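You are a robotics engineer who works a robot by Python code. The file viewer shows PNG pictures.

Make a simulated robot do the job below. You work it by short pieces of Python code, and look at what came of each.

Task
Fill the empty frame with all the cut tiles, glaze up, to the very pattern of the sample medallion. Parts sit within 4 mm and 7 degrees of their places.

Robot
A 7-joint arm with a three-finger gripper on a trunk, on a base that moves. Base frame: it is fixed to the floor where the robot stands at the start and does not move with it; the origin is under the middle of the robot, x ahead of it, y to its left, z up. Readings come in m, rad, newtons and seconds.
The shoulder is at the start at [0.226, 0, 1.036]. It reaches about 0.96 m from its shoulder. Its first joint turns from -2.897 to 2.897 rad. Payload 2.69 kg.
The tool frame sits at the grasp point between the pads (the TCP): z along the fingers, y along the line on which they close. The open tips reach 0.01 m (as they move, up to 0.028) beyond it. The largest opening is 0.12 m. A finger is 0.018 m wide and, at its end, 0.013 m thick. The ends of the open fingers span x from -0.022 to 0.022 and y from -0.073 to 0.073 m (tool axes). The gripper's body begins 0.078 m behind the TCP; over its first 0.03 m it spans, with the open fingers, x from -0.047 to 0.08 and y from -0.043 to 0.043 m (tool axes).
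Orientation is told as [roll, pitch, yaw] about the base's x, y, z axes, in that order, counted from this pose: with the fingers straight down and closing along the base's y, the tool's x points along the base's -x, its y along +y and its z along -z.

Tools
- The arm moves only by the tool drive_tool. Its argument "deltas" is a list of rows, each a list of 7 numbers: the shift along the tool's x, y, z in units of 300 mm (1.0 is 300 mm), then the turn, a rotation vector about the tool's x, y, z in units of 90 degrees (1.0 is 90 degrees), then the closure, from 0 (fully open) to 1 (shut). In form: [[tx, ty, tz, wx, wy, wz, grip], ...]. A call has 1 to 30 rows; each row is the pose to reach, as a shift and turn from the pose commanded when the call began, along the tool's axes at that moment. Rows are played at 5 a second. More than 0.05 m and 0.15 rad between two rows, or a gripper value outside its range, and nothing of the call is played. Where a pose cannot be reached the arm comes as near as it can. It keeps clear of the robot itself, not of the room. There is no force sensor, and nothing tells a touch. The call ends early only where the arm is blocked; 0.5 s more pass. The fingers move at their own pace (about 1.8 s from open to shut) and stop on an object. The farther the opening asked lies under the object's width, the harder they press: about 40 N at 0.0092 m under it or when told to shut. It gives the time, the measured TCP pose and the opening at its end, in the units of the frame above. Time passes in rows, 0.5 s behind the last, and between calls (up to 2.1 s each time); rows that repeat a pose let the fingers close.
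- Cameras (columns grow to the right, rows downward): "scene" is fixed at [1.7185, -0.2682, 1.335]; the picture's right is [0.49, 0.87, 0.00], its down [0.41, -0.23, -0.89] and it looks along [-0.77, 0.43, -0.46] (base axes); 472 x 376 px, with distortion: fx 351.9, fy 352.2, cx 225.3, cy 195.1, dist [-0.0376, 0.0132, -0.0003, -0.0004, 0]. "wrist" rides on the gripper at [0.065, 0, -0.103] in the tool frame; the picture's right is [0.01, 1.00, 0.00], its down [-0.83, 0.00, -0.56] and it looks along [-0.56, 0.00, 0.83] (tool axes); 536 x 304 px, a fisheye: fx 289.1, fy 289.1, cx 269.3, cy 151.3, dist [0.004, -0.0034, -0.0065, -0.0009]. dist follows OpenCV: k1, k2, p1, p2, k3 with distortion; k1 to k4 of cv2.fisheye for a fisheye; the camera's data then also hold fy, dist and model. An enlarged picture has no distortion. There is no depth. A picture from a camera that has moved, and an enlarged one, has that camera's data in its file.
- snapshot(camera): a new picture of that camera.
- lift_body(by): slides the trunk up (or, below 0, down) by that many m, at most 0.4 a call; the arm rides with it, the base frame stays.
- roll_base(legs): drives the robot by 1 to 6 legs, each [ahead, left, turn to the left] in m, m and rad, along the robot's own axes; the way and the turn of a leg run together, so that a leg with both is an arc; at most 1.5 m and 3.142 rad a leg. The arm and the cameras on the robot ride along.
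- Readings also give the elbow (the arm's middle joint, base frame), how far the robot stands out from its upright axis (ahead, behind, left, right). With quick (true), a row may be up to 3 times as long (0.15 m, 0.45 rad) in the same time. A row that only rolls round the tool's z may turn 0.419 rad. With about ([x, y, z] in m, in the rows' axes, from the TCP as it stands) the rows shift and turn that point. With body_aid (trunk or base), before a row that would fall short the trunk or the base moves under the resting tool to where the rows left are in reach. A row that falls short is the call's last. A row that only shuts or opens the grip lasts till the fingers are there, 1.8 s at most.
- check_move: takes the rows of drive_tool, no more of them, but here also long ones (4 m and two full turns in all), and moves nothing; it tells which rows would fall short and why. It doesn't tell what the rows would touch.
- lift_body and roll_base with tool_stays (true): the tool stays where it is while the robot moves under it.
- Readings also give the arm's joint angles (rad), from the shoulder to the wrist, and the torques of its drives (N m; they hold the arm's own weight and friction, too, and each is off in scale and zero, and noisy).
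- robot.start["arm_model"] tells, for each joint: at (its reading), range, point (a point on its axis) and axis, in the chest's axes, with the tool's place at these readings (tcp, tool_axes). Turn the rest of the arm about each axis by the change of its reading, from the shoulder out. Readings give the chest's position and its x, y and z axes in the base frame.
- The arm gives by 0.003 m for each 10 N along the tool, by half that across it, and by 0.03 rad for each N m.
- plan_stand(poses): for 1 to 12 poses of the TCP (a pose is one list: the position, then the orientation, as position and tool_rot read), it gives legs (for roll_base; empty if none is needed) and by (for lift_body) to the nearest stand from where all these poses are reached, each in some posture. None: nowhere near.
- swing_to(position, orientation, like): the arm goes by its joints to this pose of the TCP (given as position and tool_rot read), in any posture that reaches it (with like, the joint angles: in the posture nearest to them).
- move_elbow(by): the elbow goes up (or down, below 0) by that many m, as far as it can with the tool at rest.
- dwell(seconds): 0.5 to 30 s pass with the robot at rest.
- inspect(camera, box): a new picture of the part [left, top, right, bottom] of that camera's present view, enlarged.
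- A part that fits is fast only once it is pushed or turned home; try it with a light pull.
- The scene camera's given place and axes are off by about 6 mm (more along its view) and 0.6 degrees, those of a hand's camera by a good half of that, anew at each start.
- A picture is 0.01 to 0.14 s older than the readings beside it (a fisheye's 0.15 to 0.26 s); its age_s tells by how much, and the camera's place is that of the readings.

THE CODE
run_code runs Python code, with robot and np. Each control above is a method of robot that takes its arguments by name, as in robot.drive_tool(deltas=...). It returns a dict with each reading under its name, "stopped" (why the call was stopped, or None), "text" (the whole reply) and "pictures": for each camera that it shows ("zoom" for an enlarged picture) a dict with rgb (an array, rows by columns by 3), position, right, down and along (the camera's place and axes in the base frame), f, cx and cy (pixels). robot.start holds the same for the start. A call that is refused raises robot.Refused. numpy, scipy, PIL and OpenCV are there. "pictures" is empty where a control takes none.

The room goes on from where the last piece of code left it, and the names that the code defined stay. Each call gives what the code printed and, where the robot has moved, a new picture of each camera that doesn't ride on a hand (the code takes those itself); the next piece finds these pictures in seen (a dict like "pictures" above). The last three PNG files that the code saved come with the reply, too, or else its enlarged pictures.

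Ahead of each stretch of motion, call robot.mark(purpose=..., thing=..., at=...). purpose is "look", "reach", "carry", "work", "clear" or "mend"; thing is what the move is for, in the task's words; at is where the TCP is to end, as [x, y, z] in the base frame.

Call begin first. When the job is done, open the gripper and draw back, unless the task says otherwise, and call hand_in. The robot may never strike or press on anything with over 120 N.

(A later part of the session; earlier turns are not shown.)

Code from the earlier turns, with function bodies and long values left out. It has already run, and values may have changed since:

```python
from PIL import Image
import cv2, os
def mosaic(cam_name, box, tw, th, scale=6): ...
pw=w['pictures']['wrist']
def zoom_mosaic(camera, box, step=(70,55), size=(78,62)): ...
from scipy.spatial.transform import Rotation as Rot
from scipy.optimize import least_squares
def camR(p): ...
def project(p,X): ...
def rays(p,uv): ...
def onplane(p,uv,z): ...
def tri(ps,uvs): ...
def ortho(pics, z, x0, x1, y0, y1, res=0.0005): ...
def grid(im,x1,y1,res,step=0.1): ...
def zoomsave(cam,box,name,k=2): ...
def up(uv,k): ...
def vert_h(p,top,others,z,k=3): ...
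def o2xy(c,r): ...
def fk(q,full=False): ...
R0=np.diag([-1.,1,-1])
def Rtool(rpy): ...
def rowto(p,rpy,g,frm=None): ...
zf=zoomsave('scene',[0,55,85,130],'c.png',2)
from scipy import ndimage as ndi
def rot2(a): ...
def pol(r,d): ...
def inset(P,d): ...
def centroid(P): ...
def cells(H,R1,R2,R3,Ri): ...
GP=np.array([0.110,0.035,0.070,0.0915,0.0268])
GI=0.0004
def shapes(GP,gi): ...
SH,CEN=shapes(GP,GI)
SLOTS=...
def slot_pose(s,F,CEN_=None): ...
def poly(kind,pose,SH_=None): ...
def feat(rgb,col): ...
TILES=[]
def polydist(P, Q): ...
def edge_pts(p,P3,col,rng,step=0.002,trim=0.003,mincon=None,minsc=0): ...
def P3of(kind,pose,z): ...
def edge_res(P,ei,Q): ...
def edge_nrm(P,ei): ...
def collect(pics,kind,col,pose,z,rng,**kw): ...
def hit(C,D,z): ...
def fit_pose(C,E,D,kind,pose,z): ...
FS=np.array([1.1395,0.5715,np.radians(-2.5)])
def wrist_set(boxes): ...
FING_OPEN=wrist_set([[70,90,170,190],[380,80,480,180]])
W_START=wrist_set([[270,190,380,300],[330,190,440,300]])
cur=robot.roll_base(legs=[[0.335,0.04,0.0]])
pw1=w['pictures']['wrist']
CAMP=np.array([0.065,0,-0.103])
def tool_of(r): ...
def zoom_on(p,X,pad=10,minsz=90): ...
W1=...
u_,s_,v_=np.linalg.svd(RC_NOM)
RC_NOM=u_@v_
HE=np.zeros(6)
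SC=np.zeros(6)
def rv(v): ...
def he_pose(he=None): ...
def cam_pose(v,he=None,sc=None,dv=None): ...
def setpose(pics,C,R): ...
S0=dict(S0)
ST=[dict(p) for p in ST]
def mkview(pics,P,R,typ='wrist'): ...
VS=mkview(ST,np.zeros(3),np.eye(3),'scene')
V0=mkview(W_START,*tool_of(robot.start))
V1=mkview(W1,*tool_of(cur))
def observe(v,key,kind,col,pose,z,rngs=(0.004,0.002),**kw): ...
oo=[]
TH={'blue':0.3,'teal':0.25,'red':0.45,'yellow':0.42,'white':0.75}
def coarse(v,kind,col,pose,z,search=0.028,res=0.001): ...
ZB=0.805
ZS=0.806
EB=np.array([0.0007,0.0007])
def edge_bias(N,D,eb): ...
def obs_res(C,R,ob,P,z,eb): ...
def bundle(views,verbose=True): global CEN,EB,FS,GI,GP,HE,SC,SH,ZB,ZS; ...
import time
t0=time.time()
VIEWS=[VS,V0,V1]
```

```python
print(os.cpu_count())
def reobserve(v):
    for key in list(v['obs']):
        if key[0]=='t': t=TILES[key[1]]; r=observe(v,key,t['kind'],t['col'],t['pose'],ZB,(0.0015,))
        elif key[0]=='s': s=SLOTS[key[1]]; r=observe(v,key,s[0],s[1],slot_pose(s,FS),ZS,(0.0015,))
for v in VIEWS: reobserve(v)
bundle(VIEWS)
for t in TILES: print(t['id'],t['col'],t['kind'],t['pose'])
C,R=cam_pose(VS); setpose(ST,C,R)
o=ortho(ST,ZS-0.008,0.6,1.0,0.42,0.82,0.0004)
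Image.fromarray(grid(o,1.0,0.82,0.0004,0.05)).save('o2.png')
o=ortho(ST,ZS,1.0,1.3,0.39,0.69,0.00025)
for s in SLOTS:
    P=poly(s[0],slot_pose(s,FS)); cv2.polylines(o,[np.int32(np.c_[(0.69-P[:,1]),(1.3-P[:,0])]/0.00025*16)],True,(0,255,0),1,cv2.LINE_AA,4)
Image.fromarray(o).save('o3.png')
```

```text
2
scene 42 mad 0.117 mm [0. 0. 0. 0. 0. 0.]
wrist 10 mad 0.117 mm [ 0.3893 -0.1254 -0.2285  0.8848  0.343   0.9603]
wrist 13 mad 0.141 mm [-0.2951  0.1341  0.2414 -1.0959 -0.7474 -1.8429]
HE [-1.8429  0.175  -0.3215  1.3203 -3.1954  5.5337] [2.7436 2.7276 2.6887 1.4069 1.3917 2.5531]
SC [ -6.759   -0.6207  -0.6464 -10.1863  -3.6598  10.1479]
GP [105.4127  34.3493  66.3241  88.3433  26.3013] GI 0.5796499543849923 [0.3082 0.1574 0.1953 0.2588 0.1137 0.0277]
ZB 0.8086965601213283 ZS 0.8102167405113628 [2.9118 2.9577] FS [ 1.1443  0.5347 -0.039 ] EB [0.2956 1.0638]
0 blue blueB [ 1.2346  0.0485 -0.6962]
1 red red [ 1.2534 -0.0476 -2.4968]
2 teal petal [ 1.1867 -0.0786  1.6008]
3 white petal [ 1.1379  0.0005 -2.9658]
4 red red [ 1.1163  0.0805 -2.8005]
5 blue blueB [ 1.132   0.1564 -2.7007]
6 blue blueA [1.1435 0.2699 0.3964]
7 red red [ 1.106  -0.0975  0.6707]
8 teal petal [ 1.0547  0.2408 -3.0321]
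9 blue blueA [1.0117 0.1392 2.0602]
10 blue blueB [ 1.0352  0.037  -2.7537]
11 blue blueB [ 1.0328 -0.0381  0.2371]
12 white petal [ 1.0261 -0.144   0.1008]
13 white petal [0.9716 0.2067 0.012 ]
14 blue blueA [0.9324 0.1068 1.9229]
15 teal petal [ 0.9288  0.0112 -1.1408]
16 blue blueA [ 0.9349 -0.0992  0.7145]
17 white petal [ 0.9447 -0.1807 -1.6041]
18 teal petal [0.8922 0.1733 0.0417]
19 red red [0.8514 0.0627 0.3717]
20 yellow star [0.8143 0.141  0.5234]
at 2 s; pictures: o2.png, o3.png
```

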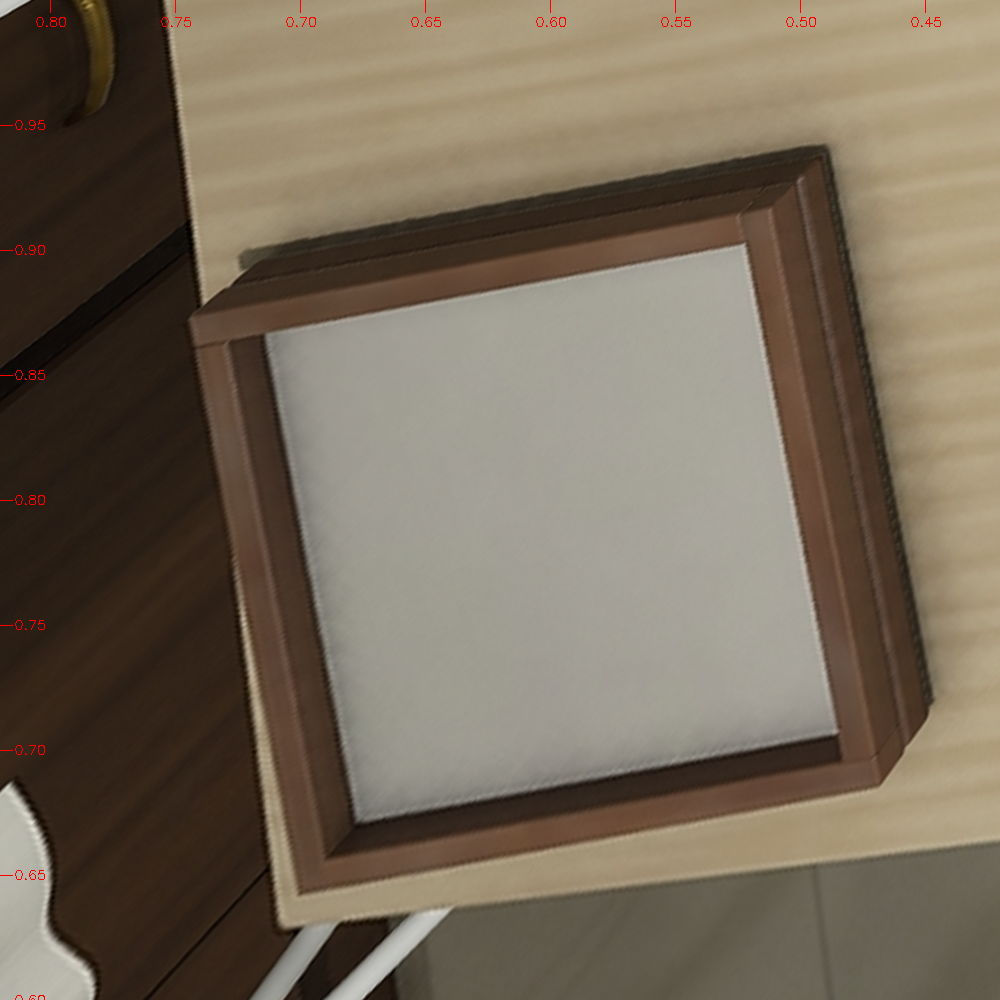

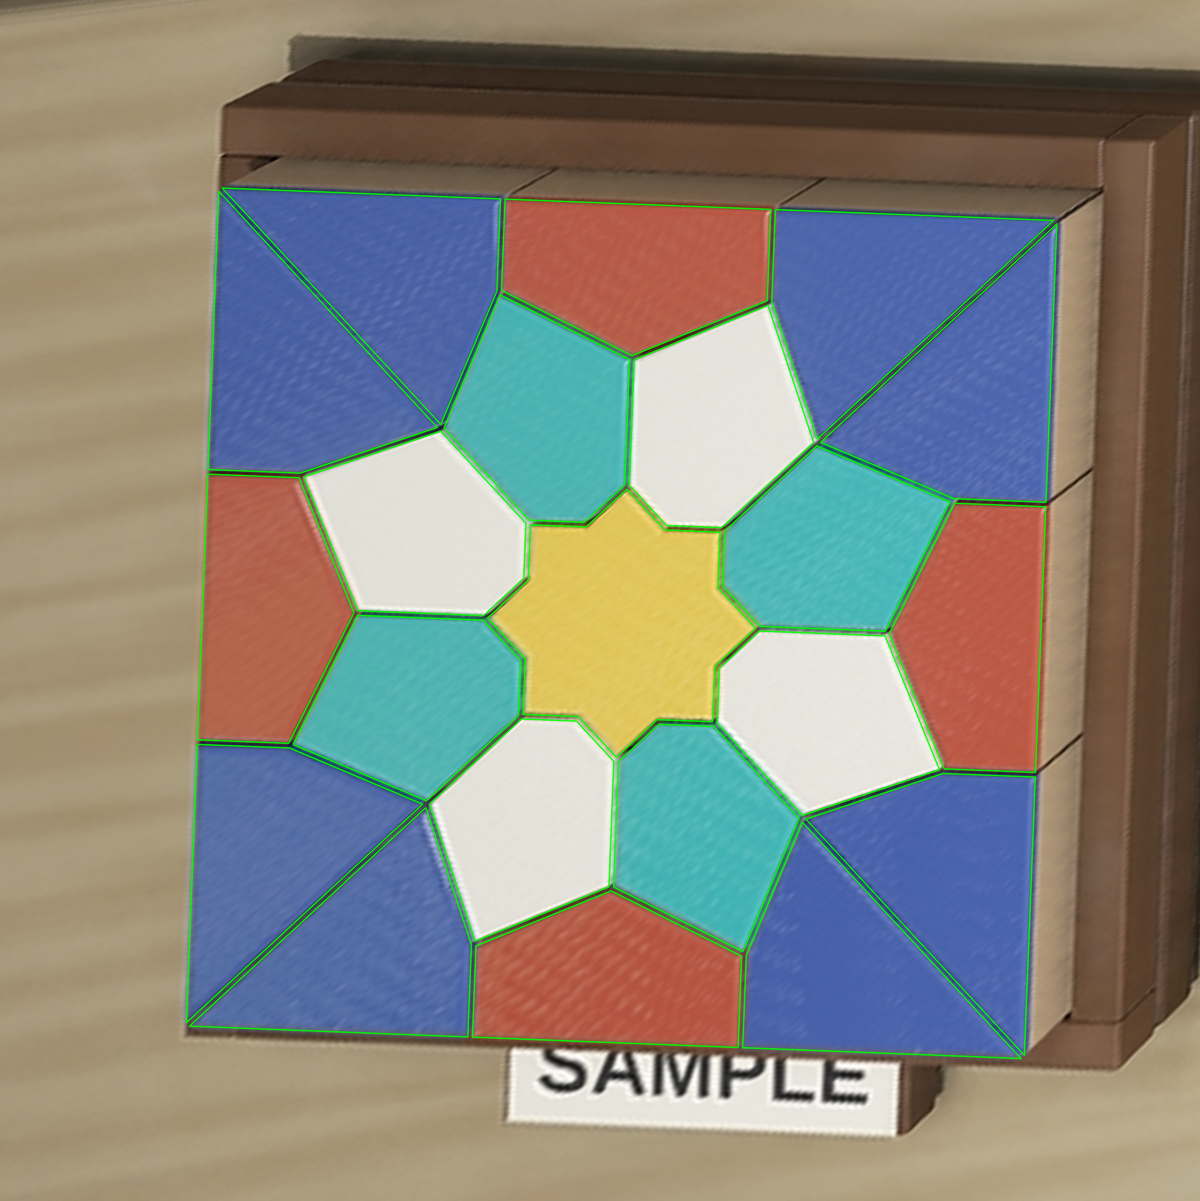

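```python
FF=np.array([0.7798,0.6053,np.radians(10.5)])
def wrap(a): return (a+np.pi)%(2*np.pi)-np.pi
def grasps(kind):
    """name -> (centre in tile frame, direction of tool +y (two-finger side), width)"""
    P=SH[kind]; out={}
    def ev(ei,vi,shift=0):
        n=edge_nrm(P,np.array([ei]))[0]; w=(P[ei]-P[vi])@n; t=np.array([-n[1],n[0]])
        return (P[vi]+n*w/2+t*shift,np.arctan2(n[1],n[0]),w)
    if kind=='red':
        out['apex']=ev(2,0)
        c=np.array([(P[1,0]+P[2,0])/2,0]); w=P[3,1]-P[2,1]
        out['parL']=(c,np.pi/2,w); out['parR']=(c,-np.pi/2,w)
    elif kind=='petal':
        out['r0']=ev(1,4,0.002); out['r1']=ev(4,2,-0.002)
    elif kind=='blueA':
        out['diag']=ev(1,0); out['outer']=ev(0,2,0.002)
    elif kind=='blueB':
        out['diag']=ev(1,3); out['outer']=ev(2,1,-0.002)
    else:
        Rt=np.linalg.norm(P[0]); Rn=np.linalg.norm(P[1]); a=Rt*np.cos(np.pi/8); b=Rn+0.009*np.tan(np.pi/8)
        for k in range(8):
            ang=np.pi/8+k*np.pi/4; out['s%d'%k]=(np.array([np.cos(ang),np.sin(ang)])*(a-b)/2,ang,a+b)
    return out
def grasp_pose(pose,g): return np.array([*(pose[:2]+rot2(pose[2])@g[0]),wrap(pose[2]+g[1]-np.pi/2)])
def finger_polys(gp,w0,w1):
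    # swept finger ends between openings w0..w1; gp = x,y,yaw
    out=[]
    for x0,x1,s in ((-0.009,0.009,-1),(-0.022,-0.004,1),(0.004,0.022,1)):
        y0,y1=s*w0/2,s*(w1/2+0.013)
        out.append(np.array([[x0,y0],[x1,y0],[x1,y1],[x0,y1]])@rot2(gp[2]).T+gp[:2])
    return out
def dense(P,n=14): return np.concatenate([np.linspace(P[i],P[(i+1)%len(P)],n,endpoint=False) for i in range(len(P))])
def pp_dist(A,B):
    Bf=(B*1000).astype(np.float32); Af=(A*1000).astype(np.float32)
    d1=min(-cv2.pointPolygonTest(Bf,(float(q[0]*1000),float(q[1]*1000)),True) for q in dense(A,6))
    d2=min(-cv2.pointPolygonTest(Af,(float(q[0]*1000),float(q[1]*1000)),True) for q in B)
    return min(d1,d2)/1000
def pick_clear(t,g,extra=0.014,skip=()):
    gp=grasp_pose(t['pose'],g); best=(1,None)
    for u in TILES:
        if u is t or u.get('slot') is not None or u['id'] in skip or np.linalg.norm(u['pose'][:2]-t['pose'][:2])>0.14: continue
        d=min(pp_dist(f,poly(u['kind'],u['pose'])) for f in finger_polys(gp,g[2],g[2]+extra))
        if d<best[0]: best=(d,u['id'])
    return best
for k in SH: print(k,{n:(np.round(g[0]*1e3,1).tolist(),round(np.degrees(g[1]),1),round(g[2]*1e3,1)) for n,g in list(grasps(k).items())[:3]})
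for t in TILES:
    print(t['id'],t['col'],t['kind'],[(n,round(np.degrees(grasp_pose(t['pose'],g)[2])),round(pick_clear(t,g)[0]*1e3),pick_clear(t,g)[1]) for n,g in grasps(t['kind']).items()])
C,R=cam_pose(V0); pwc=setpose([dict(pw)],C,R)[0]
print(onplane(pwc,up([[490,240],[810,212],[1060,198]],2),0.787))
```

```text
star {'s0': ([0.7, 0.3], np.float64(22.5), np.float64(60.4)), 's1': ([0.3, 0.7], np.float64(67.5), np.float64(60.4)), 's2': ([-0.3, 0.7], np.float64(112.5), np.float64(60.4))}
petal {'r0': ([-2.2, 2.2], np.float64(-90.0), np.float64(45.6)), 'r1': ([0.0, -3.1], np.float64(135.0), np.float64(45.6))}
red {'apex': ([-3.5, 0.0], np.float64(-0.0), np.float64(37.9)), 'parL': ([4.0, 0.0], np.float64(90.0), np.float64(66.5)), 'parR': ([4.0, 0.0], np.float64(-90.0), np.float64(66.5))}
blueA {'diag': ([2.1, -8.6], np.float64(135.0), np.float64(49.2)), 'outer': ([-9.0, -11.3], np.float64(-0.0), np.float64(56.9))}
blueB {'diag': ([2.1, 8.6], np.float64(-135.0), np.float64(49.2)), 'outer': ([-9.0, 11.3], np.float64(-0.0), np.float64(56.9))}
0 blue blueB [('diag', 95, 39, 3), ('outer', -130, 37, 1)]
1 red red [('apex', 127, 11, 2), ('parL', -143, 6, 0), ('parR', 37, 6, 0)]
2 teal petal [('r0', -88, 12, 1), ('r1', 137, 10, 1)]
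3 white petal [('r0', 10, 7, 4), ('r1', -125, 10, 4)]
4 red red [('apex', 110, 18, 10), ('parL', -160, 7, 3), ('parR', 20, 4, 5)]
5 blue blueB [('diag', -20, -4, 4), ('outer', 115, -4, 4)]
6 blue blueA [('diag', 68, 20, 8), ('outer', -67, 11, 8)]
7 red red [('apex', -52, 17, 2), ('parL', 38, -1, 11), ('parR', -142, 11, 11)]
8 teal petal [('r0', 6, 27, 5), ('r1', -129, 15, 6)]
9 blue blueA [('diag', 163, 26, 14), ('outer', 28, 14, 13)]
10 blue blueB [('diag', -23, -4, 11), ('outer', 112, 9, 11)]
11 blue blueB [('diag', 149, 1, 10), ('outer', -76, 13, 10)]
12 white petal [('r0', -174, 35, 17), ('r1', 51, 29, 16)]
13 white petal [('r0', -179, 14, 9), ('r1', 46, 13, 9)]
14 blue blueA [('diag', 155, 3, 9), ('outer', 20, 7, 9)]
15 teal petal [('r0', 115, 21, 19), ('r1', -20, 20, 16)]
16 blue blueA [('diag', 86, 28, 12), ('outer', -49, 21, 17)]
17 white petal [('r0', 88, 17, 12), ('r1', -47, 16, 12)]
18 teal petal [('r0', -178, 12, 14), ('r1', 47, 12, 14)]
19 red red [('apex', -69, 16, 14), ('parL', 21, 0, 20), ('parR', -159, 0, 20)]
20 yellow star [('s0', -38, 3, 18), ('s1', 7, 4, 19), ('s2', 52, 6, 19), ('s3', 97, 6, 18), ('s4', 142, 14, 18), ('s5', -173, -2, 19), ('s6', -128, -2, 19), ('s7', -83, 3, 18)]
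[[ 0.7109 -0.2849  0.787 ]
 [ 0.6832 -0.0433  0.787 ]
 [ 0.6465  0.2456  0.787 ]]
at 2 s; pictures: none, as the robot has not moved
```

```python
def Ryaw(y,tilt=(0,0)): return rv([tilt[0],tilt[1],0])@Rot.from_euler('z',y).as_matrix()@R0
CMD=dict(P=np.array([0.9135,-0.2092,1.0567]),yaw=-0.001,tilt=np.array([0,0.001]),w=0.12)
LOG=[]
def gval(w): return float(np.clip(1-w/0.12,0,1))
def mkrows(wps):
    Rc=Ryaw(CMD['yaw'],CMD['tilt']); rows=[]
    for P,y,w,tl in wps:
        rows.append([*(Rc.T@(np.array(P)-CMD['P'])/0.3),*(Rot.from_matrix(Rc.T@Ryaw(y,tl)).as_rotvec()/(np.pi/2)),gval(w)])
    return [[float(v) for v in r] for r in rows]
def play(wps,quiet=False):
    global cur
    cur=robot.drive_tool(deltas=mkrows(wps))
    P,y,w,tl=wps[-1]; CMD.update(P=np.array(P,float),yaw=float(y),w=w,tilt=np.array(tl,float))
    Pm,Rm=tool_of(cur); er=Rot.from_matrix(Rm@Ryaw(y,tl).T).as_rotvec()
    LOG.append(dict(cmd=dict(CMD),P=Pm,R=Rm,q=cur['joint angles'],t=cur['time'],w=cur['gripper_width']))
    if cur['stopped']: print('STOPPED',cur['stopped'],cur['text'])
    if not quiet: print('t %.1f rows %d'%(cur['time'],len(wps)),'pos',Pm,'err mm',np.round((Pm-CMD['P'])*1e3,1),'rot mrad',np.round(er*1e3,1),'w %.4f'%cur['gripper_width'],'q',cur['joint angles'],'trunk',cur['trunk travel left (down, up)'])
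    return cur
def ease(n,r=3):
    v=np.minimum(np.minimum(np.arange(1,n+1),np.arange(n,0,-1))/(r+0.5),1.0); return np.cumsum(v)/v.sum()
def travel(P1,y1,w1,lift=0.0,arc=0.0,tilt=None,pre=()):
    """rows: (pre), short rise, then one flowing arc to P1"""
    P0,y0,w0,t0=(CMD['P'],CMD['yaw'],CMD['w'],CMD['tilt']) if not pre else pre[-1]
    P0=np.array(P0,float); P1=np.array(P1,float); t1=np.array(t0 if tilt is None else tilt,float); t0=np.array(t0,float)
    head=[(P0+[0,0,lift*f],y0,w0,t0) for f in ((0.3,1.0) if lift else ())]
    Pa=P0+[0,0,lift]
    for n in range(2,60):
        s=ease(n); u=np.arange(1,n+1)/n
        PP=Pa+(P1-Pa)*s[:,None]; PP[:,2]+=arc*np.sin(np.pi*u)
        yy=y0+(y1-y0)*s
        if np.linalg.norm(np.diff(np.vstack([Pa,PP]),axis=0),axis=1).max()<0.049 and np.abs(np.diff(np.r_[y0,yy])).max()<0.147: break
    ww=w0+(w1-w0)*np.clip(u*1.6,0,1)
    return list(pre)+head+[(PP[i],yy[i],ww[i],t0+(t1-t0)*s[i]) for i in range(n)]
def tipz(w): # how far the tips reach beyond the TCP (first model)
    L=0.05; return 0.028-L*(1-np.sqrt(1-((w-0.043)/2/L)**2))
t=TILES[1]; g=grasps('red')['parR']; gp=grasp_pose(t['pose'],g); wo=g[2]+0.014
wps=travel([gp[0],gp[1],ZB+0.028+0.028],gp[2],wo,tilt=(0,0))
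print(len(wps),robot.check_move(deltas=mkrows(wps))['text'])
robot.mark(purpose='reach',thing='red tile',at=[float(gp[0]),float(gp[1]),float(ZB+0.021)])
play(wps)
pwn=robot.snapshot(camera='wrist')['pictures']['wrist']
Image.fromarray(pwn['rgb']).resize((1072,608),Image.LANCZOS).save('w0.png')
```

```text
12 every row is in reach
t 5.4 rows 12 pos [ 1.2501 -0.0527  0.8649] err mm [-0.  -2.7  0.2] rot mrad [ 0.   0.  -0.8] w 0.0800 q [0.503, 1.674, -1.585, 0.744, 1.651, -1.637, -0.403] trunk [-0.613, 0.0]
at 5 s; pictures: scene, w0.png
```

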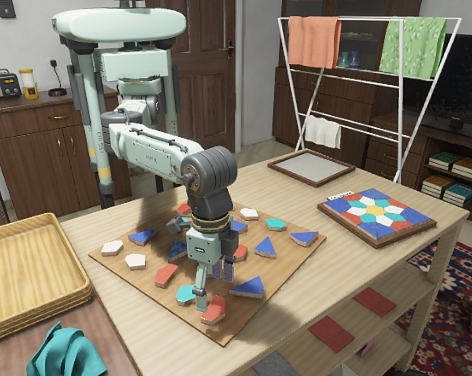

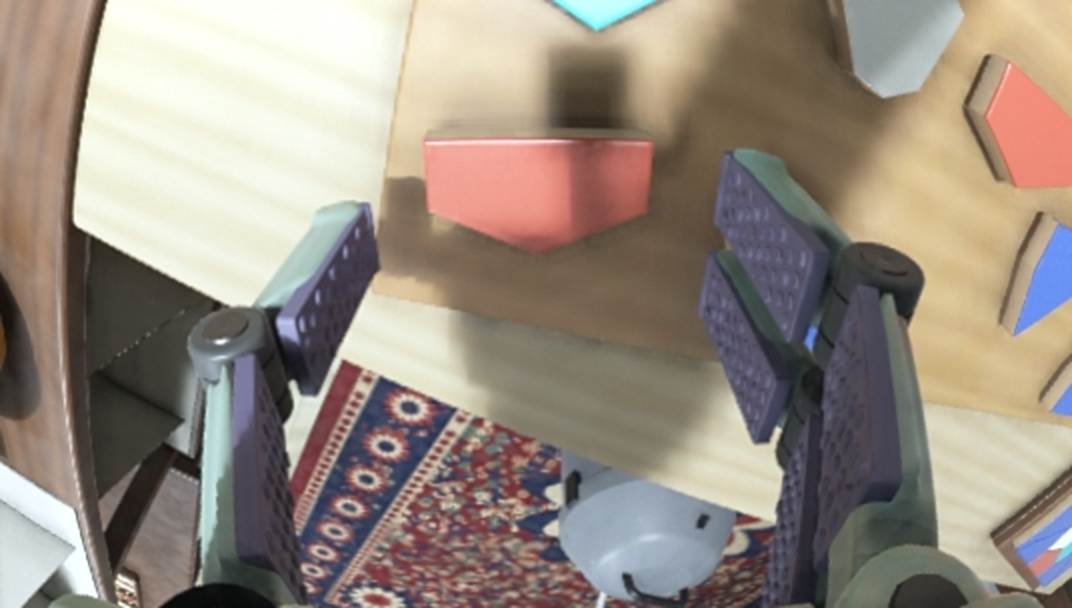

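```python
def wrist_model(v):
    C,R=cam_pose(v); p=dict(pw); return setpose([p],C,R)[0]
def new_view(boxes=()):
    v=mkview(wrist_set(boxes),*tool_of(cur)); v['cmd']=dict(CMD); v['w']=cur['gripper_width']; v['q']=cur['joint angles']; v['t']=cur['time']; return v
V2=new_view([[205,20,335,150],[400,0,500,100],[440,20,536,116],[440,90,536,186]])
FING80=wrist_set([[130,80,220,170],[320,65,420,165]])
for t in TILES:
    if t['id'] in (1,3,4,5):
        p,s=coarse(V2,t['kind'],t['col'],t['pose'],ZB,0.01)
        r=observe(V2,('t',t['id']),t['kind'],t['col'],t['pose'] if s<0.6 else p,ZB,(0.004,0.002,0.0015)); print(t['id'],s,r and (r[0]-t['pose'],r[1:]))
Image.fromarray(np.hstack([p['rgb'] for p in FING80])).resize((1608,804),Image.BICUBIC).save('a.png')
Image.fromarray(np.hstack([p['rgb'] for p in V2['pics'][:3]])).save('b.png')
zs=zoomsave('scene',[180,268,258,330],'c.png',3)
```

```text
1 0.9425072280634607 (array([ 0.0001, -0.0027, -0.0269]), (36, np.float64(-0.00020441053630942344), np.float64(0.0003360669752732753)))
3 3.3196477164020724e-19 (array([-0.0016, -0.0022, -0.0022]), (42, np.float64(2.1227976684461787e-06), np.float64(0.0001506746708742934)))
4 0.9660287081339712 (array([-0.0018, -0.001 ,  0.0117]), (141, np.float64(0.00013851059633035196), np.float64(0.0005062351496103464)))
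5 0.9556258693303773 (array([-0.0012, -0.0011, -0.0042]), (98, np.float64(0.00032189147753158495), np.float64(0.00013661168534908664)))
at 5 s; pictures: a.png, b.png, c.png
```

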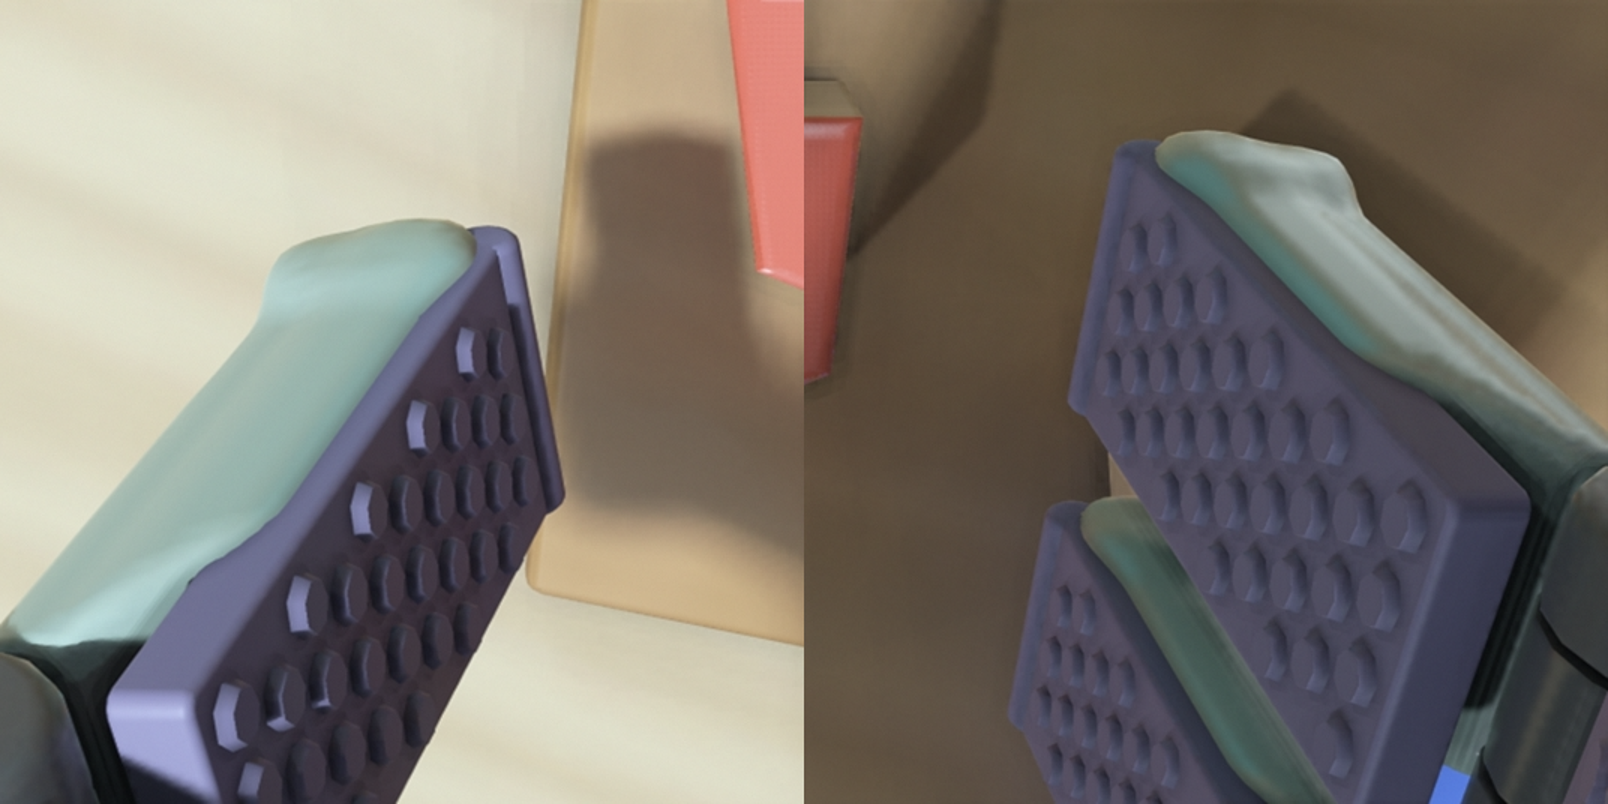

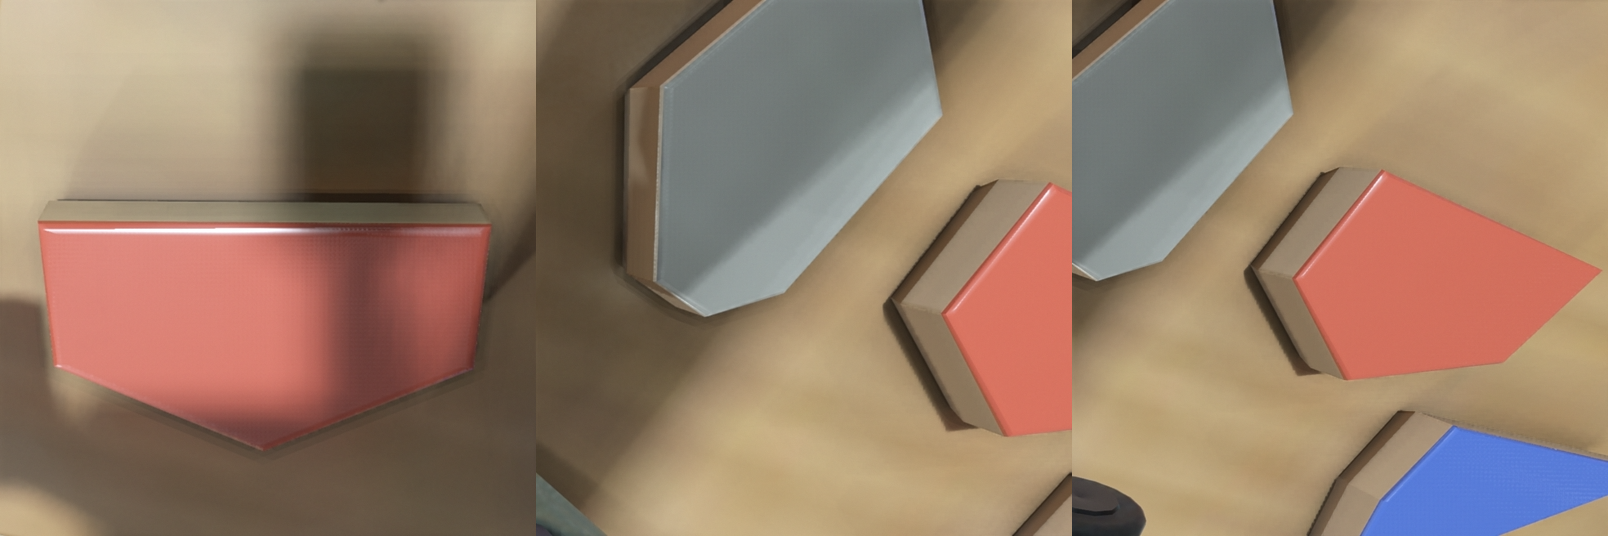

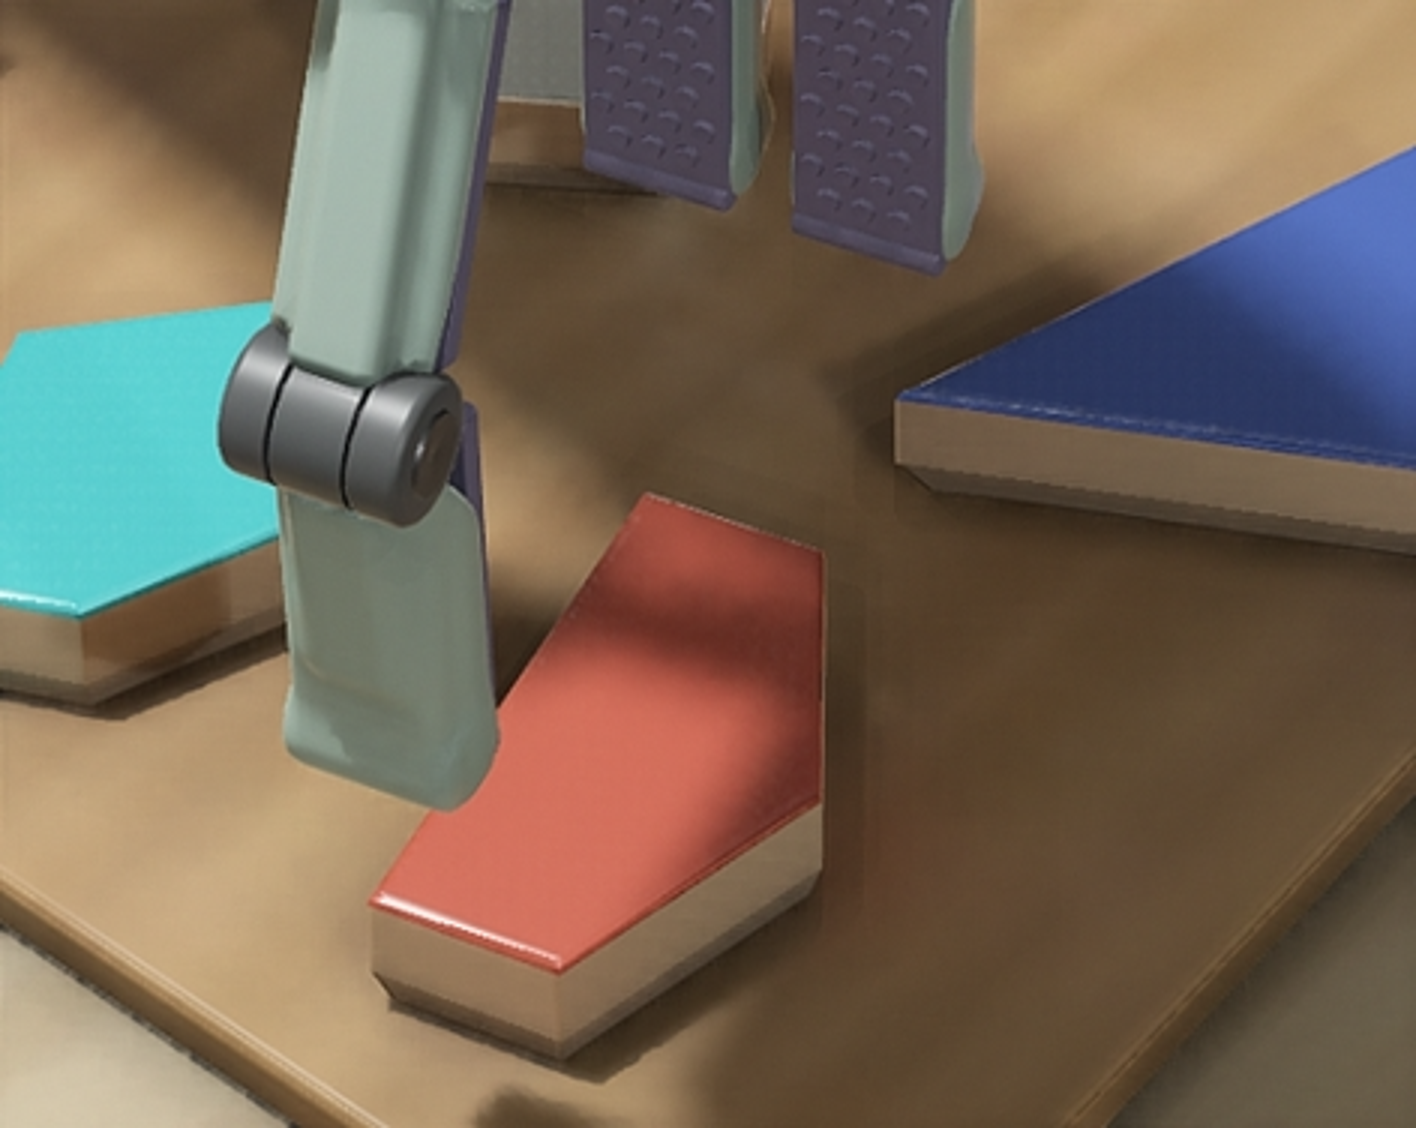

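```python
def featc(c,col):
    r,g,b=c[...,0],c[...,1],c[...,2]; s=(r+g+b)/3+10
    if col=='blue': return (b-0.5*r-0.5*g)/s
    if col=='teal': return (g-r-0.7*np.maximum(b-g,0))/s
    if col=='red': return (r-g)/s
    if col=='yellow': return (g-b)/s
BG={'blue':0.0,'teal':-0.05,'red':0.2,'yellow':0.25}; LO={'blue':0.35,'teal':0.3,'red':0.42,'yellow':0.42}
def finger_hulls(w):
    H=[]; zt=tipz(w)
    for x0,x1,s in ((-0.009,0.009,-1),(-0.022,-0.004,1),(0.004,0.022,1)):
        H.append(np.array([[x,s*y,z] for x in (x0-0.001,x1+0.001) for y in (w/2-0.0005,w/2+0.014) for z in (zt,zt-0.04)]))
        H.append(np.array([[x,s*y,z] for x in (x0-0.002,x1+0.002) for y,z in ((w/2-0.001,zt-0.035),(w/2+0.018,zt-0.035),(w/2+0.018,zt-0.05),(0.018,-0.07),(0.04,-0.07))]))
    return H
def occ_mask(p,w,extra=()):
    c,rc=he_pose(); q=dict(f=p['f'],cx=p['cx'],cy=p['cy'],position=c,right=rc[:,0],down=rc[:,1],along=rc[:,2])
    m=np.zeros(p['rgb'].shape[:2],np.uint8)
    for Hh in list(finger_hulls(w))+list(extra):
        uv=np.clip(project(q,Hh),-2e4,2e4); cv2.fillConvexPoly(m,cv2.convexHull(np.int32(uv)),1)
    return m
def edge_pts(p,P3,col,rng,step=0.002,trim=0.003,usemask=True):
    if '_g' not in p: p['_g']=cv2.GaussianBlur(p['rgb'].astype(np.float32),(0,0),0.6)
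    f=p['_g']; h,w=f.shape[:2]; out=[]; c=P3.mean(0)
    nz=sum(np.cross(P3[i]-c,P3[(i+1)%len(P3)]-c) for i in range(len(P3))); nz/=np.linalg.norm(nz)
    ds=0.00004; s=np.arange(-rng-0.0022,rng+0.0007,ds); k=int(0.001/ds); k0=int(0.0022/ds); ke=int(0.0004/ds)
    for i in range(len(P3)):
        a,b=P3[i],P3[(i+1)%len(P3)]; L=np.linalg.norm(b-a); e=(b-a)/L; n=np.cross(e,nz)
        ts=np.linspace(trim,L-trim,max(2,int((L-2*trim)/step)+1))
        uv=project(p,a+ts[:,None,None]*e+s[None,:,None]*n)
        ok=(uv[...,0].min(1)>2)&(uv[...,0].max(1)<w-3)&(uv[...,1].min(1)>2)&(uv[...,1].max(1)<h-3)
        if not ok.any(): continue
        U,V=uv[...,0].astype(np.float32),uv[...,1].astype(np.float32)
        if usemask and p.get('mask') is not None: ok&=cv2.remap(p['mask'],U,V,cv2.INTER_NEAREST).max(1)==0
        pr=cv2.remap(f,U,V,cv2.INTER_LINEAR)
        for j in np.nonzero(ok)[0]:
            if col=='white':
                Lg=np.log(pr[j]+10); ref=np.median(Lg[:k],0)
                if ref.mean()<4.2 or np.ptp(ref)>0.22: continue
                d=Lg-ref; br=np.minimum(d.mean(1),0); ch=np.linalg.norm(d-d.mean(1,keepdims=True),axis=1)
                v=np.clip(-br+2.5*ch,0,0.9); pxs=np.linalg.norm(uv[j,-1]-uv[j,0])/len(s); m=max(2,int(1.5/pxs))
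                gr=np.zeros(len(s)); gr[m:-m]=v[2*m:]-v[:-2*m]; gr[:k0]=0; gr[-ke:]=0
                gr=ndi.uniform_filter1d(gr,m); i1=int(np.argmax(gr))
                if gr[i1]<0.1 or i1<=k0+1 or i1>=len(s)-ke-1: continue
            else:
                v=featc(pr[j],col); vin=np.median(v[:k])
                if vin<LO[col]: continue
                th=0.5*(vin+BG[col]); ins=v>th; idx=np.nonzero(ins[:-1]&~ins[1:])[0]; idx=idx[(idx>k0)&(idx<len(s)-ke)]
                if len(idx)==0: continue
                i1=idx[-1]
                if ins[i1+1:i1+ke].mean()>0.3 and len(idx)==1 and col!='blue': continue
            out.append((i,*uv[j,i1]))
    return np.array(out).reshape(-1,3)
def addmasks(v,w,extra=()):
    for p in v['pics']: p['mask']=occ_mask(p,w,extra)
addmasks(V0,0.12); addmasks(V1,0.12); addmasks(V2,0.08)
def obs_all(v,ids,rngs=(0.003,0.0012),verbose=False):
    for i in ids:
        t=TILES[i]; r=observe(v,('t',i),t['kind'],t['col'],t['pose'],ZB,rngs)
        if verbose and r: print(i,t['col'],np.round((r[0]-t['pose'])*1e3,1),r[1],'%.2f %.2f'%(r[2]*1e3,r[3]*1e3))
obs_all(V2,[1,3,4,5],(0.004,0.002,0.0012),True)
for v in (VS,V0,V1): obs_all(v,range(21),(0.002,0.0012))
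for i,s in enumerate(SLOTS): observe(VS,('s',i),s[0],s[1],slot_pose(s,FS),ZS,(0.0012,))
VIEWS=[VS,V0,V1,V2]; bundle(VIEWS)
def toolcam(p):
    c,rc=he_pose(); return dict(f=p['f'],cx=p['cx'],cy=p['cy'],position=c,right=rc[:,0],down=rc[:,1],along=rc[:,2])
def on_y(p,uv,y):
    q=toolcam(p); d=rays(q,uv); return q['position']+d*((y-q['position'][1])/d[:,1])[:,None]
print(on_y(FING80[0],up([[518,240],[565,495]],1.5),-0.04)*1e3)
print(on_y(FING80[1],up([[313,152],[265,402],[243,512],[204,715]],1.5),0.04)*1e3)
print(on_y(FING_OPEN[0],[[377,180],[417,318]],-0.0601)*1e3)
print(on_y(FING_OPEN[1],[[696-536,122],[649-536,265],[628-536,332],[591-536,446]],0.0601)*1e3)
```

```text
1 red [-0.4 -3.3 -8. ] 81 0.24 0.08
3 white [ -1.7  -2.4 -11.5] 84 0.28 0.15
4 red [-1.6 -1.9 -1.2] 140 0.16 0.21
5 blue [-1.2 -1.  -2.6] 100 0.27 0.10
scene 42 mad 0.128 mm [0. 0. 0. 0. 0. 0.]
wrist 6 mad 0.153 mm [ 0.9941 -0.1098 -1.0691  2.877  -0.997   0.188 ]
wrist 16 mad 0.091 mm [-0.8846 -0.041   2.0856 -3.4383  0.7377 -2.3724]
wrist 4 mad 0.029 mm [-0.0043  0.1946 -0.9993  0.3764  0.0855  1.0117]
HE [-4.1779 -0.1413 -0.3673  1.3384 -3.8987  7.3638] [1.7746 1.8005 2.6875 1.1913 1.2048 2.1894]
SC [-7.5791 -3.682  -0.941  -9.8285 -3.1261  7.6353]
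GP [104.8458  34.2499  66.03    88.0279  26.2476] GI 0.5388097513025847 [0.242  0.1194 0.1528 0.2013 0.0879 0.0278]
ZB 0.8105837659059312 ZS 0.8130031280123164 [2.7817 2.8264] FS [ 1.1478  0.5295 -0.0417] EB [0.5552 0.5973]
[[  6.473  -40.      18.1231]
 [-10.9804 -40.      18.0688]]
[[ 21.0514  40.      13.4399]
 [  4.0685  40.      13.5016]
 [ -4.3992  40.      13.7091]
 [-21.6111  40.      13.7897]]
[[  6.8897 -60.1      3.7895]
 [-10.4563 -60.1      3.0765]]
[[ 20.9281  60.1      0.9291]
 [  3.9275  60.1      1.1201]
 [ -4.9939  60.1      1.0123]
 [-22.226   60.1      1.0865]]
at 5 s; pictures: none, as the robot has not moved
```

```python
C,R=cam_pose(VS); setpose([zs],C,R); C2,R2=cam_pose(V2); setpose(FING80,C2,R2)
P2=V2['P']+V2['d'][:3]; RT2=rv(V2['d'][3:])@V2['R']
for a,b in zip([[313,152],[265,402],[243,512],[204,715]],[(587,166),(729,204),(795,234),(940,270)]):
    X,e=tri([FING80[1],zs],[up(a,1.5),up(b,3)]); print(X,'over tile %.1f'%((X[2]-ZB)*1e3),'tool',RT2.T@(X-P2)*1e3,np.array(e)*1e3)
print(P2,ZB)
# tile thickness from the scene picture
print(vert_h(zs,(560,969),[(563,1042),(564,1060)],ZB-0.0006))
print(vert_h(zs,(897,401),[(897,463),(932,491)],ZB-0.0006))
```

```text
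[ 1.2094 -0.0323  0.8484] over tile 37.8 tool [20.4401 40.5961 15.5067] [0.1324 0.1324]
[ 1.2231 -0.0217  0.8486] over tile 38.0 tool [ 3.0411 40.8031 15.3059] [0.2067 0.2067]
[ 1.2301 -0.0167  0.8479] over tile 37.3 tool [-5.5375 40.6078 16.0412] [0.2139 0.2139]
[ 1.2439 -0.0062  0.8485] over tile 37.9 tool [-22.88    40.7065  15.3953] [0.172 0.172]
[ 1.2501 -0.0525  0.8639] 0.8105837659059312
(array([ 1.2797, -0.0721,  0.81  ]), [np.float64(10.83), np.float64(13.53)])
(array([ 1.2235, -0.0002,  0.81  ]), [np.float64(9.63), np.float64(14.0)])
at 5 s; pictures: none, as the robot has not moved
```

```python
zw=zoomsave('scene',[165,140,265,320],'a.png',3)
C,R=cam_pose(VS); setpose([zw,zf],C,R)
def on_x(p,uv,x):
    d=rays(p,uv); return p['position']+d*((x-p['position'][0])/d[:,0])[:,None]
print('body bottom',on_x(zf,up([[305,346],[606,319]],2),0.578+0.035))
print('tips',on_x(zf,up([[305,680],[285,685]],2),0.578+0.009),on_x(zf,up([[765,630],[785,628]],2),0.578+0.022))
q=np.array(cur['joint angles']); p_,R_,pts,axs=fk(q,True); print(p_+cur['chest position'],pts[5]+cur['chest position'],axs[5])
Wc=np.array(cur['position'])+[0,0,0.2354]
im=np.array(Image.open('a.png'))
for s in np.arange(-0.06,0.061,0.01):
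    uv=project(zw,Wc+s*axs[5]); cv2.circle(im,tuple(np.int32((uv+.5)*3)),2,(255,0,0),-1)
Image.fromarray(im).save('a.png')
```

```text
body bottom [[ 0.613  -0.2853  1.1491]
 [ 0.613  -0.2099  1.1489]]
tips [[ 0.587  -0.3082  1.0535]
 [ 0.587  -0.3135  1.0528]] [[ 0.6    -0.1855  1.054 ]
 [ 0.6    -0.1799  1.0538]]
[ 1.2494 -0.0509  0.8636] [ 1.2493 -0.0508  1.099 ] [ 0.2405 -0.9706  0.0003]
at 5 s; pictures: a.png
```

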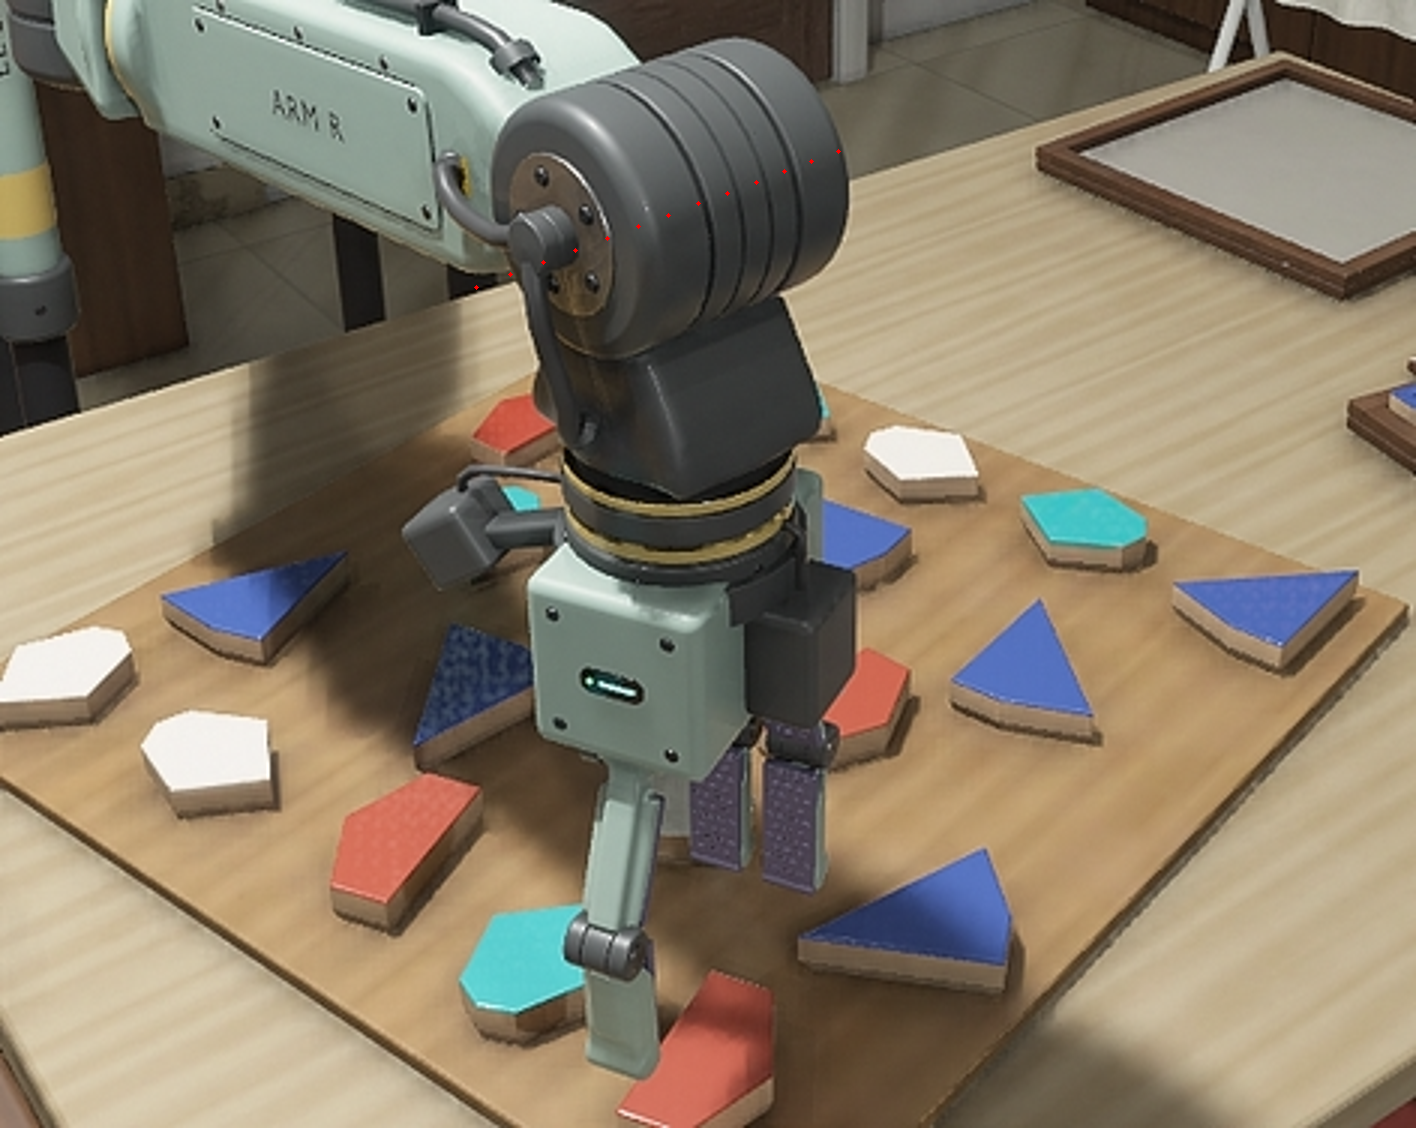

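```python
def camrays(p,uv):
    uv=np.asarray(uv,float).reshape(-1,2); d=np.c_[(uv[:,0]-p['cx'])/p['f'],(uv[:,1]-p['cy'])/p['f'],np.ones(len(uv))]; return d/np.linalg.norm(d,axis=1,keepdims=True)
TIPX=np.array([0.0086,-0.0086,0.0215,0.0043,-0.0043,-0.0215]); TIPS=np.array([-1,-1,1,1,1,1.])
TIPOBS=[(0.1202,np.vstack([camrays(FING_OPEN[0],[[377,180],[417,318]]),camrays(FING_OPEN[1],[[160,122],[113,265],[92,332],[55,446]])])),
        (0.080,np.vstack([camrays(FING80[0],up([[518,240],[565,495]],1.5)),camrays(FING80[1],up([[313,152],[265,402],[243,512],[204,715]],1.5))]))]
TP=np.array([0.0007,0.0095,0.022])
from scipy.sparse import lil_matrix
def bundle(views,verbose=True,nfev=15):
    global HE,SC,GP,GI,ZB,ZS,FS,EB,SH,CEN,TP
    wv=[v for v in views if v['type']=='wrist']
    x0=np.r_[HE,SC,GP,GI,ZB,ZS,FS,EB,TP,np.concatenate([t['pose'] for t in TILES]),np.concatenate([v['d'] for v in wv])]
    def unpack(x): return x[:6],x[6:12],x[12:17],x[17],x[18],x[19],x[20:23],x[23:25],x[25:28],x[28:91].reshape(-1,3),x[91:].reshape(-1,6)
    blocks=[]
    def fun(x,rep=False,rec=False):
        he,sc,gp,gi,zb,zs,fs,eb,tpp,tp,dv=unpack(x); sh,cen=shapes(gp,gi); out=[]; k=0
        for v in views:
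            if v['type']=='wrist': C,R=cam_pose(v,he,sc,dv[k]); cols=list(range(6))+list(range(91+6*k,97+6*k)); k+=1
            else: C,R=cam_pose(v,he,sc); cols=list(range(6,12))
            rr=[]
            for key,ob in v['obs'].items():
                if key[0]=='t': P=poly(ob[0],tp[key[1]],sh); z=zb; c2=[18]+list(range(28+3*key[1],31+3*key[1]))
                elif key[0]=='s': P=poly(ob[0],slot_pose(SLOTS[key[1]],fs,cen),sh); z=zs; c2=[19,20,21,22]
                else: continue
                r,t=obs_res(C,R,ob,P,z,eb); rr.append(r)
                w=np.sqrt(min(1,25/len(r)))
                e=r/(0.00004+t*0.0002); e=np.sign(e)*np.sqrt(2*(np.sqrt(1+e*e)-1)); out.append(w*e)
                if rec: blocks.append((len(e),cols+c2+list(range(12,18))+[23,24]))
            if rep and rr: print(v['type'],len(v['obs']),'mad %.3f mm'%(1e3*np.median(np.abs(np.concatenate(rr)))),v['d']*1e3)
        c,rc=he_pose(he); tail=[]
        for j,(w,D) in enumerate(TIPOBS):
            X=np.c_[TIPX,TIPS*(w/2+tpp[0]),np.full(6,tpp[1+j])]; Xc=(X-c)@rc
            tail.append(((Xc[:,:2]/Xc[:,2:]-D[:,:2]/D[:,2:])*0.13/0.0004).ravel())
        tail+=[(tpp[:2]-[0.0005,0.0095])/0.0005,he/np.r_[[0.003]*3,[0.005]*3],sc/np.r_[[0.006]*3,[0.009]*3],(eb-0.0007)/0.0005]
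        out+=tail
        if rec: blocks.append((sum(len(a) for a in tail),list(range(12))+list(range(23,28))))
        for k,v in enumerate(wv):
            out.append(dv[k]/np.r_[[0.0007]*3,[0.0015]*3]/v.get('loose',1))
            if rec: blocks.append((6,list(range(91+6*k,97+6*k))))
        return np.concatenate(out)
    f0=fun(x0,rec=True); Sp=np.zeros((len(f0),len(x0)),bool); i=0
    for n,cols in blocks: Sp[i:i+n,cols]=True; i+=n
    groups=[[j] for j in range(28)]+[list(range(28+j,91,3)) for j in range(3)]+[list(range(91+j,len(x0),6)) for j in range(6)]
    x=x0.copy(); lam=1e-6
    for it in range(nfev):
        f=fun(x); J=np.zeros(Sp.shape)
        for gcols in groups:
            xx=x.copy(); xx[gcols]+=1e-7; d=(fun(xx)-f)/1e-7
            for j in gcols: J[:,j]=d*Sp[:,j]
        A=J.T@J; b=J.T@f
        while True:
            dx=-np.linalg.solve(A+lam*np.diag(np.diag(A))+1e-3*np.eye(len(x)),b); fn=fun(x+dx)
            if fn@fn<=f@f or lam>1: break
            lam*=10
        x=x+dx; lam=max(lam/10,1e-9)
        if f@f-fn@fn<0.02: break
    HE,SC,GP,GI,ZB,ZS,FS,EB,TP,tp,dv=[np.copy(a) if np.ndim(a) else float(a) for a in unpack(x)]
    SH,CEN=shapes(GP,GI)
    for t,p in zip(TILES,tp): t['pose']=p
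    for v,d in zip(wv,dv): v['d']=d
    sd=np.sqrt(np.diag(np.linalg.pinv(A)))
    if verbose:
        fun(x,True); print('it',it,'HE',HE*1e3,sd[:6]*1e3); print('SC',SC*1e3); print('GP',GP*1e3,'GI',GI*1e3,sd[12:18]*1e3); print('ZB',ZB,'ZS',ZS,sd[18:20]*1e3,'FS',FS,'EB',EB*1e3,'TP',TP*1e3)
V0['loose']=2
t0=time.time(); bundle(VIEWS); print(time.time()-t0)
```

```text
scene 42 mad 0.131 mm [0. 0. 0. 0. 0. 0.]
wrist 6 mad 0.160 mm [ 2.394  -0.5233 -2.2697  4.6669 -2.1037  0.5503]
wrist 16 mad 0.086 mm [-0.1941 -0.2478  1.9287 -2.403   0.5475 -2.3505]
wrist 4 mad 0.029 mm [-0.1507  0.5645 -1.1186  1.4722  0.4384  1.0825]
it 3 HE [-2.9177 -0.6784  6.4125  2.5319 -3.7185  7.2967] [0.3771 0.2203 0.7569 1.0222 1.0699 1.5884]
SC [-8.5542 -4.4058 -8.0853 -9.8564 -3.0587  7.8064]
GP [104.7741  34.2306  65.9904  87.9537  26.2188] GI 0.5416194936849685 [0.2207 0.1093 0.1391 0.1823 0.0806 0.0277]
ZB 0.8037511468721682 ZS 0.8062107170826665 [1.0115 1.1294] FS [ 1.1471  0.5282 -0.0415] EB [0.5581 0.5635] TP [ 0.1126  9.2381 22.7236]
2.500492811203003
at 5 s; pictures: none, as the robot has not moved
```

```python
TIPM=[0.0275,0.017,0.059]
def tipz(w): zm,y0,L=TIPM; return zm-L+np.sqrt(L*L-(w/2-y0)**2)
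print([round(tipz(w)*1e3,1) for w in (0.12,0.08,0.0665,0.05,0.038)])
def tool_est(v):
    R=rv(v['d'][3:])@v['R']; return v['P']+v['d'][:3],R,np.arctan2(-R[0,1],R[1,1])
def descend(P1,y1,w,fr=(0.3,0.7,0.93,1.0),tilt=None):
    P0=CMD['P']; out=[]; tl=CMD['tilt'] if tilt is None else np.array(tilt)
    for i,f in enumerate(fr):
        s=min(1,(i+1)/2); P=np.r_[P0[:2]+(P1[:2]-P0[:2])*s,P0[2]+(P1[2]-P0[2])*f]
        out.append((P,CMD['yaw']+(y1-CMD['yaw'])*s,w,CMD['tilt']+(tl-CMD['tilt'])*s))
    return out
DEPTH=0.006; SQ=0.004
t=TILES[1]; g=grasps('red')['parR']; gp=grasp_pose(t['pose'],g)
Pe,Re,ye=tool_est(V2); d=np.r_[gp[:2],ZB-DEPTH+tipz(g[2])]-Pe; dy=wrap(gp[2]-ye); print(d,dy,g[2])
P1=CMD['P']+d; y1=CMD['yaw']+dy
wps=descend(P1,y1,CMD['w']); wc=g[2]-SQ; tl=CMD['tilt']
wps+=[(P1,y1,wc,tl),(P1,y1,wc,tl)]+[(P1+[0,0,h],y1,wc,tl) for h in (0.008,0.028,0.048,0.055)]
print(robot.check_move(deltas=mkrows(wps))['text'])
robot.mark(purpose='reach',thing='red tile',at=[float(v) for v in P1])
play(wps[:6])
VG=new_view([[170,45,370,245]]); FG=wrist_set([[150,80,240,170],[305,65,405,165]])
Image.fromarray(np.hstack([p['rgb'] for p in VG['pics']+FG])).save('a.png')
zs=zoomsave('scene',[180,280,258,342],'c.png',3)
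```

```text
[np.float64(8.9), np.float64(22.8), np.float64(25.2), np.float64(27.0), np.float64(27.5)]
[ 0.0004 -0.0013 -0.0408] -0.008533273166244637 0.06623360781935556
every row is in reach
t 7.3 rows 6 pos [ 1.2514 -0.0523  0.8221] err mm [ 0.8 -0.9 -1.8] rot mrad [ 0.6 -0.8  0.7] w 0.0663 q [0.508, 1.613, -1.588, 0.754, 1.613, -1.59, -0.391] trunk [-0.613, 0.0]
at 7 s; pictures: scene, a.png, c.png
```

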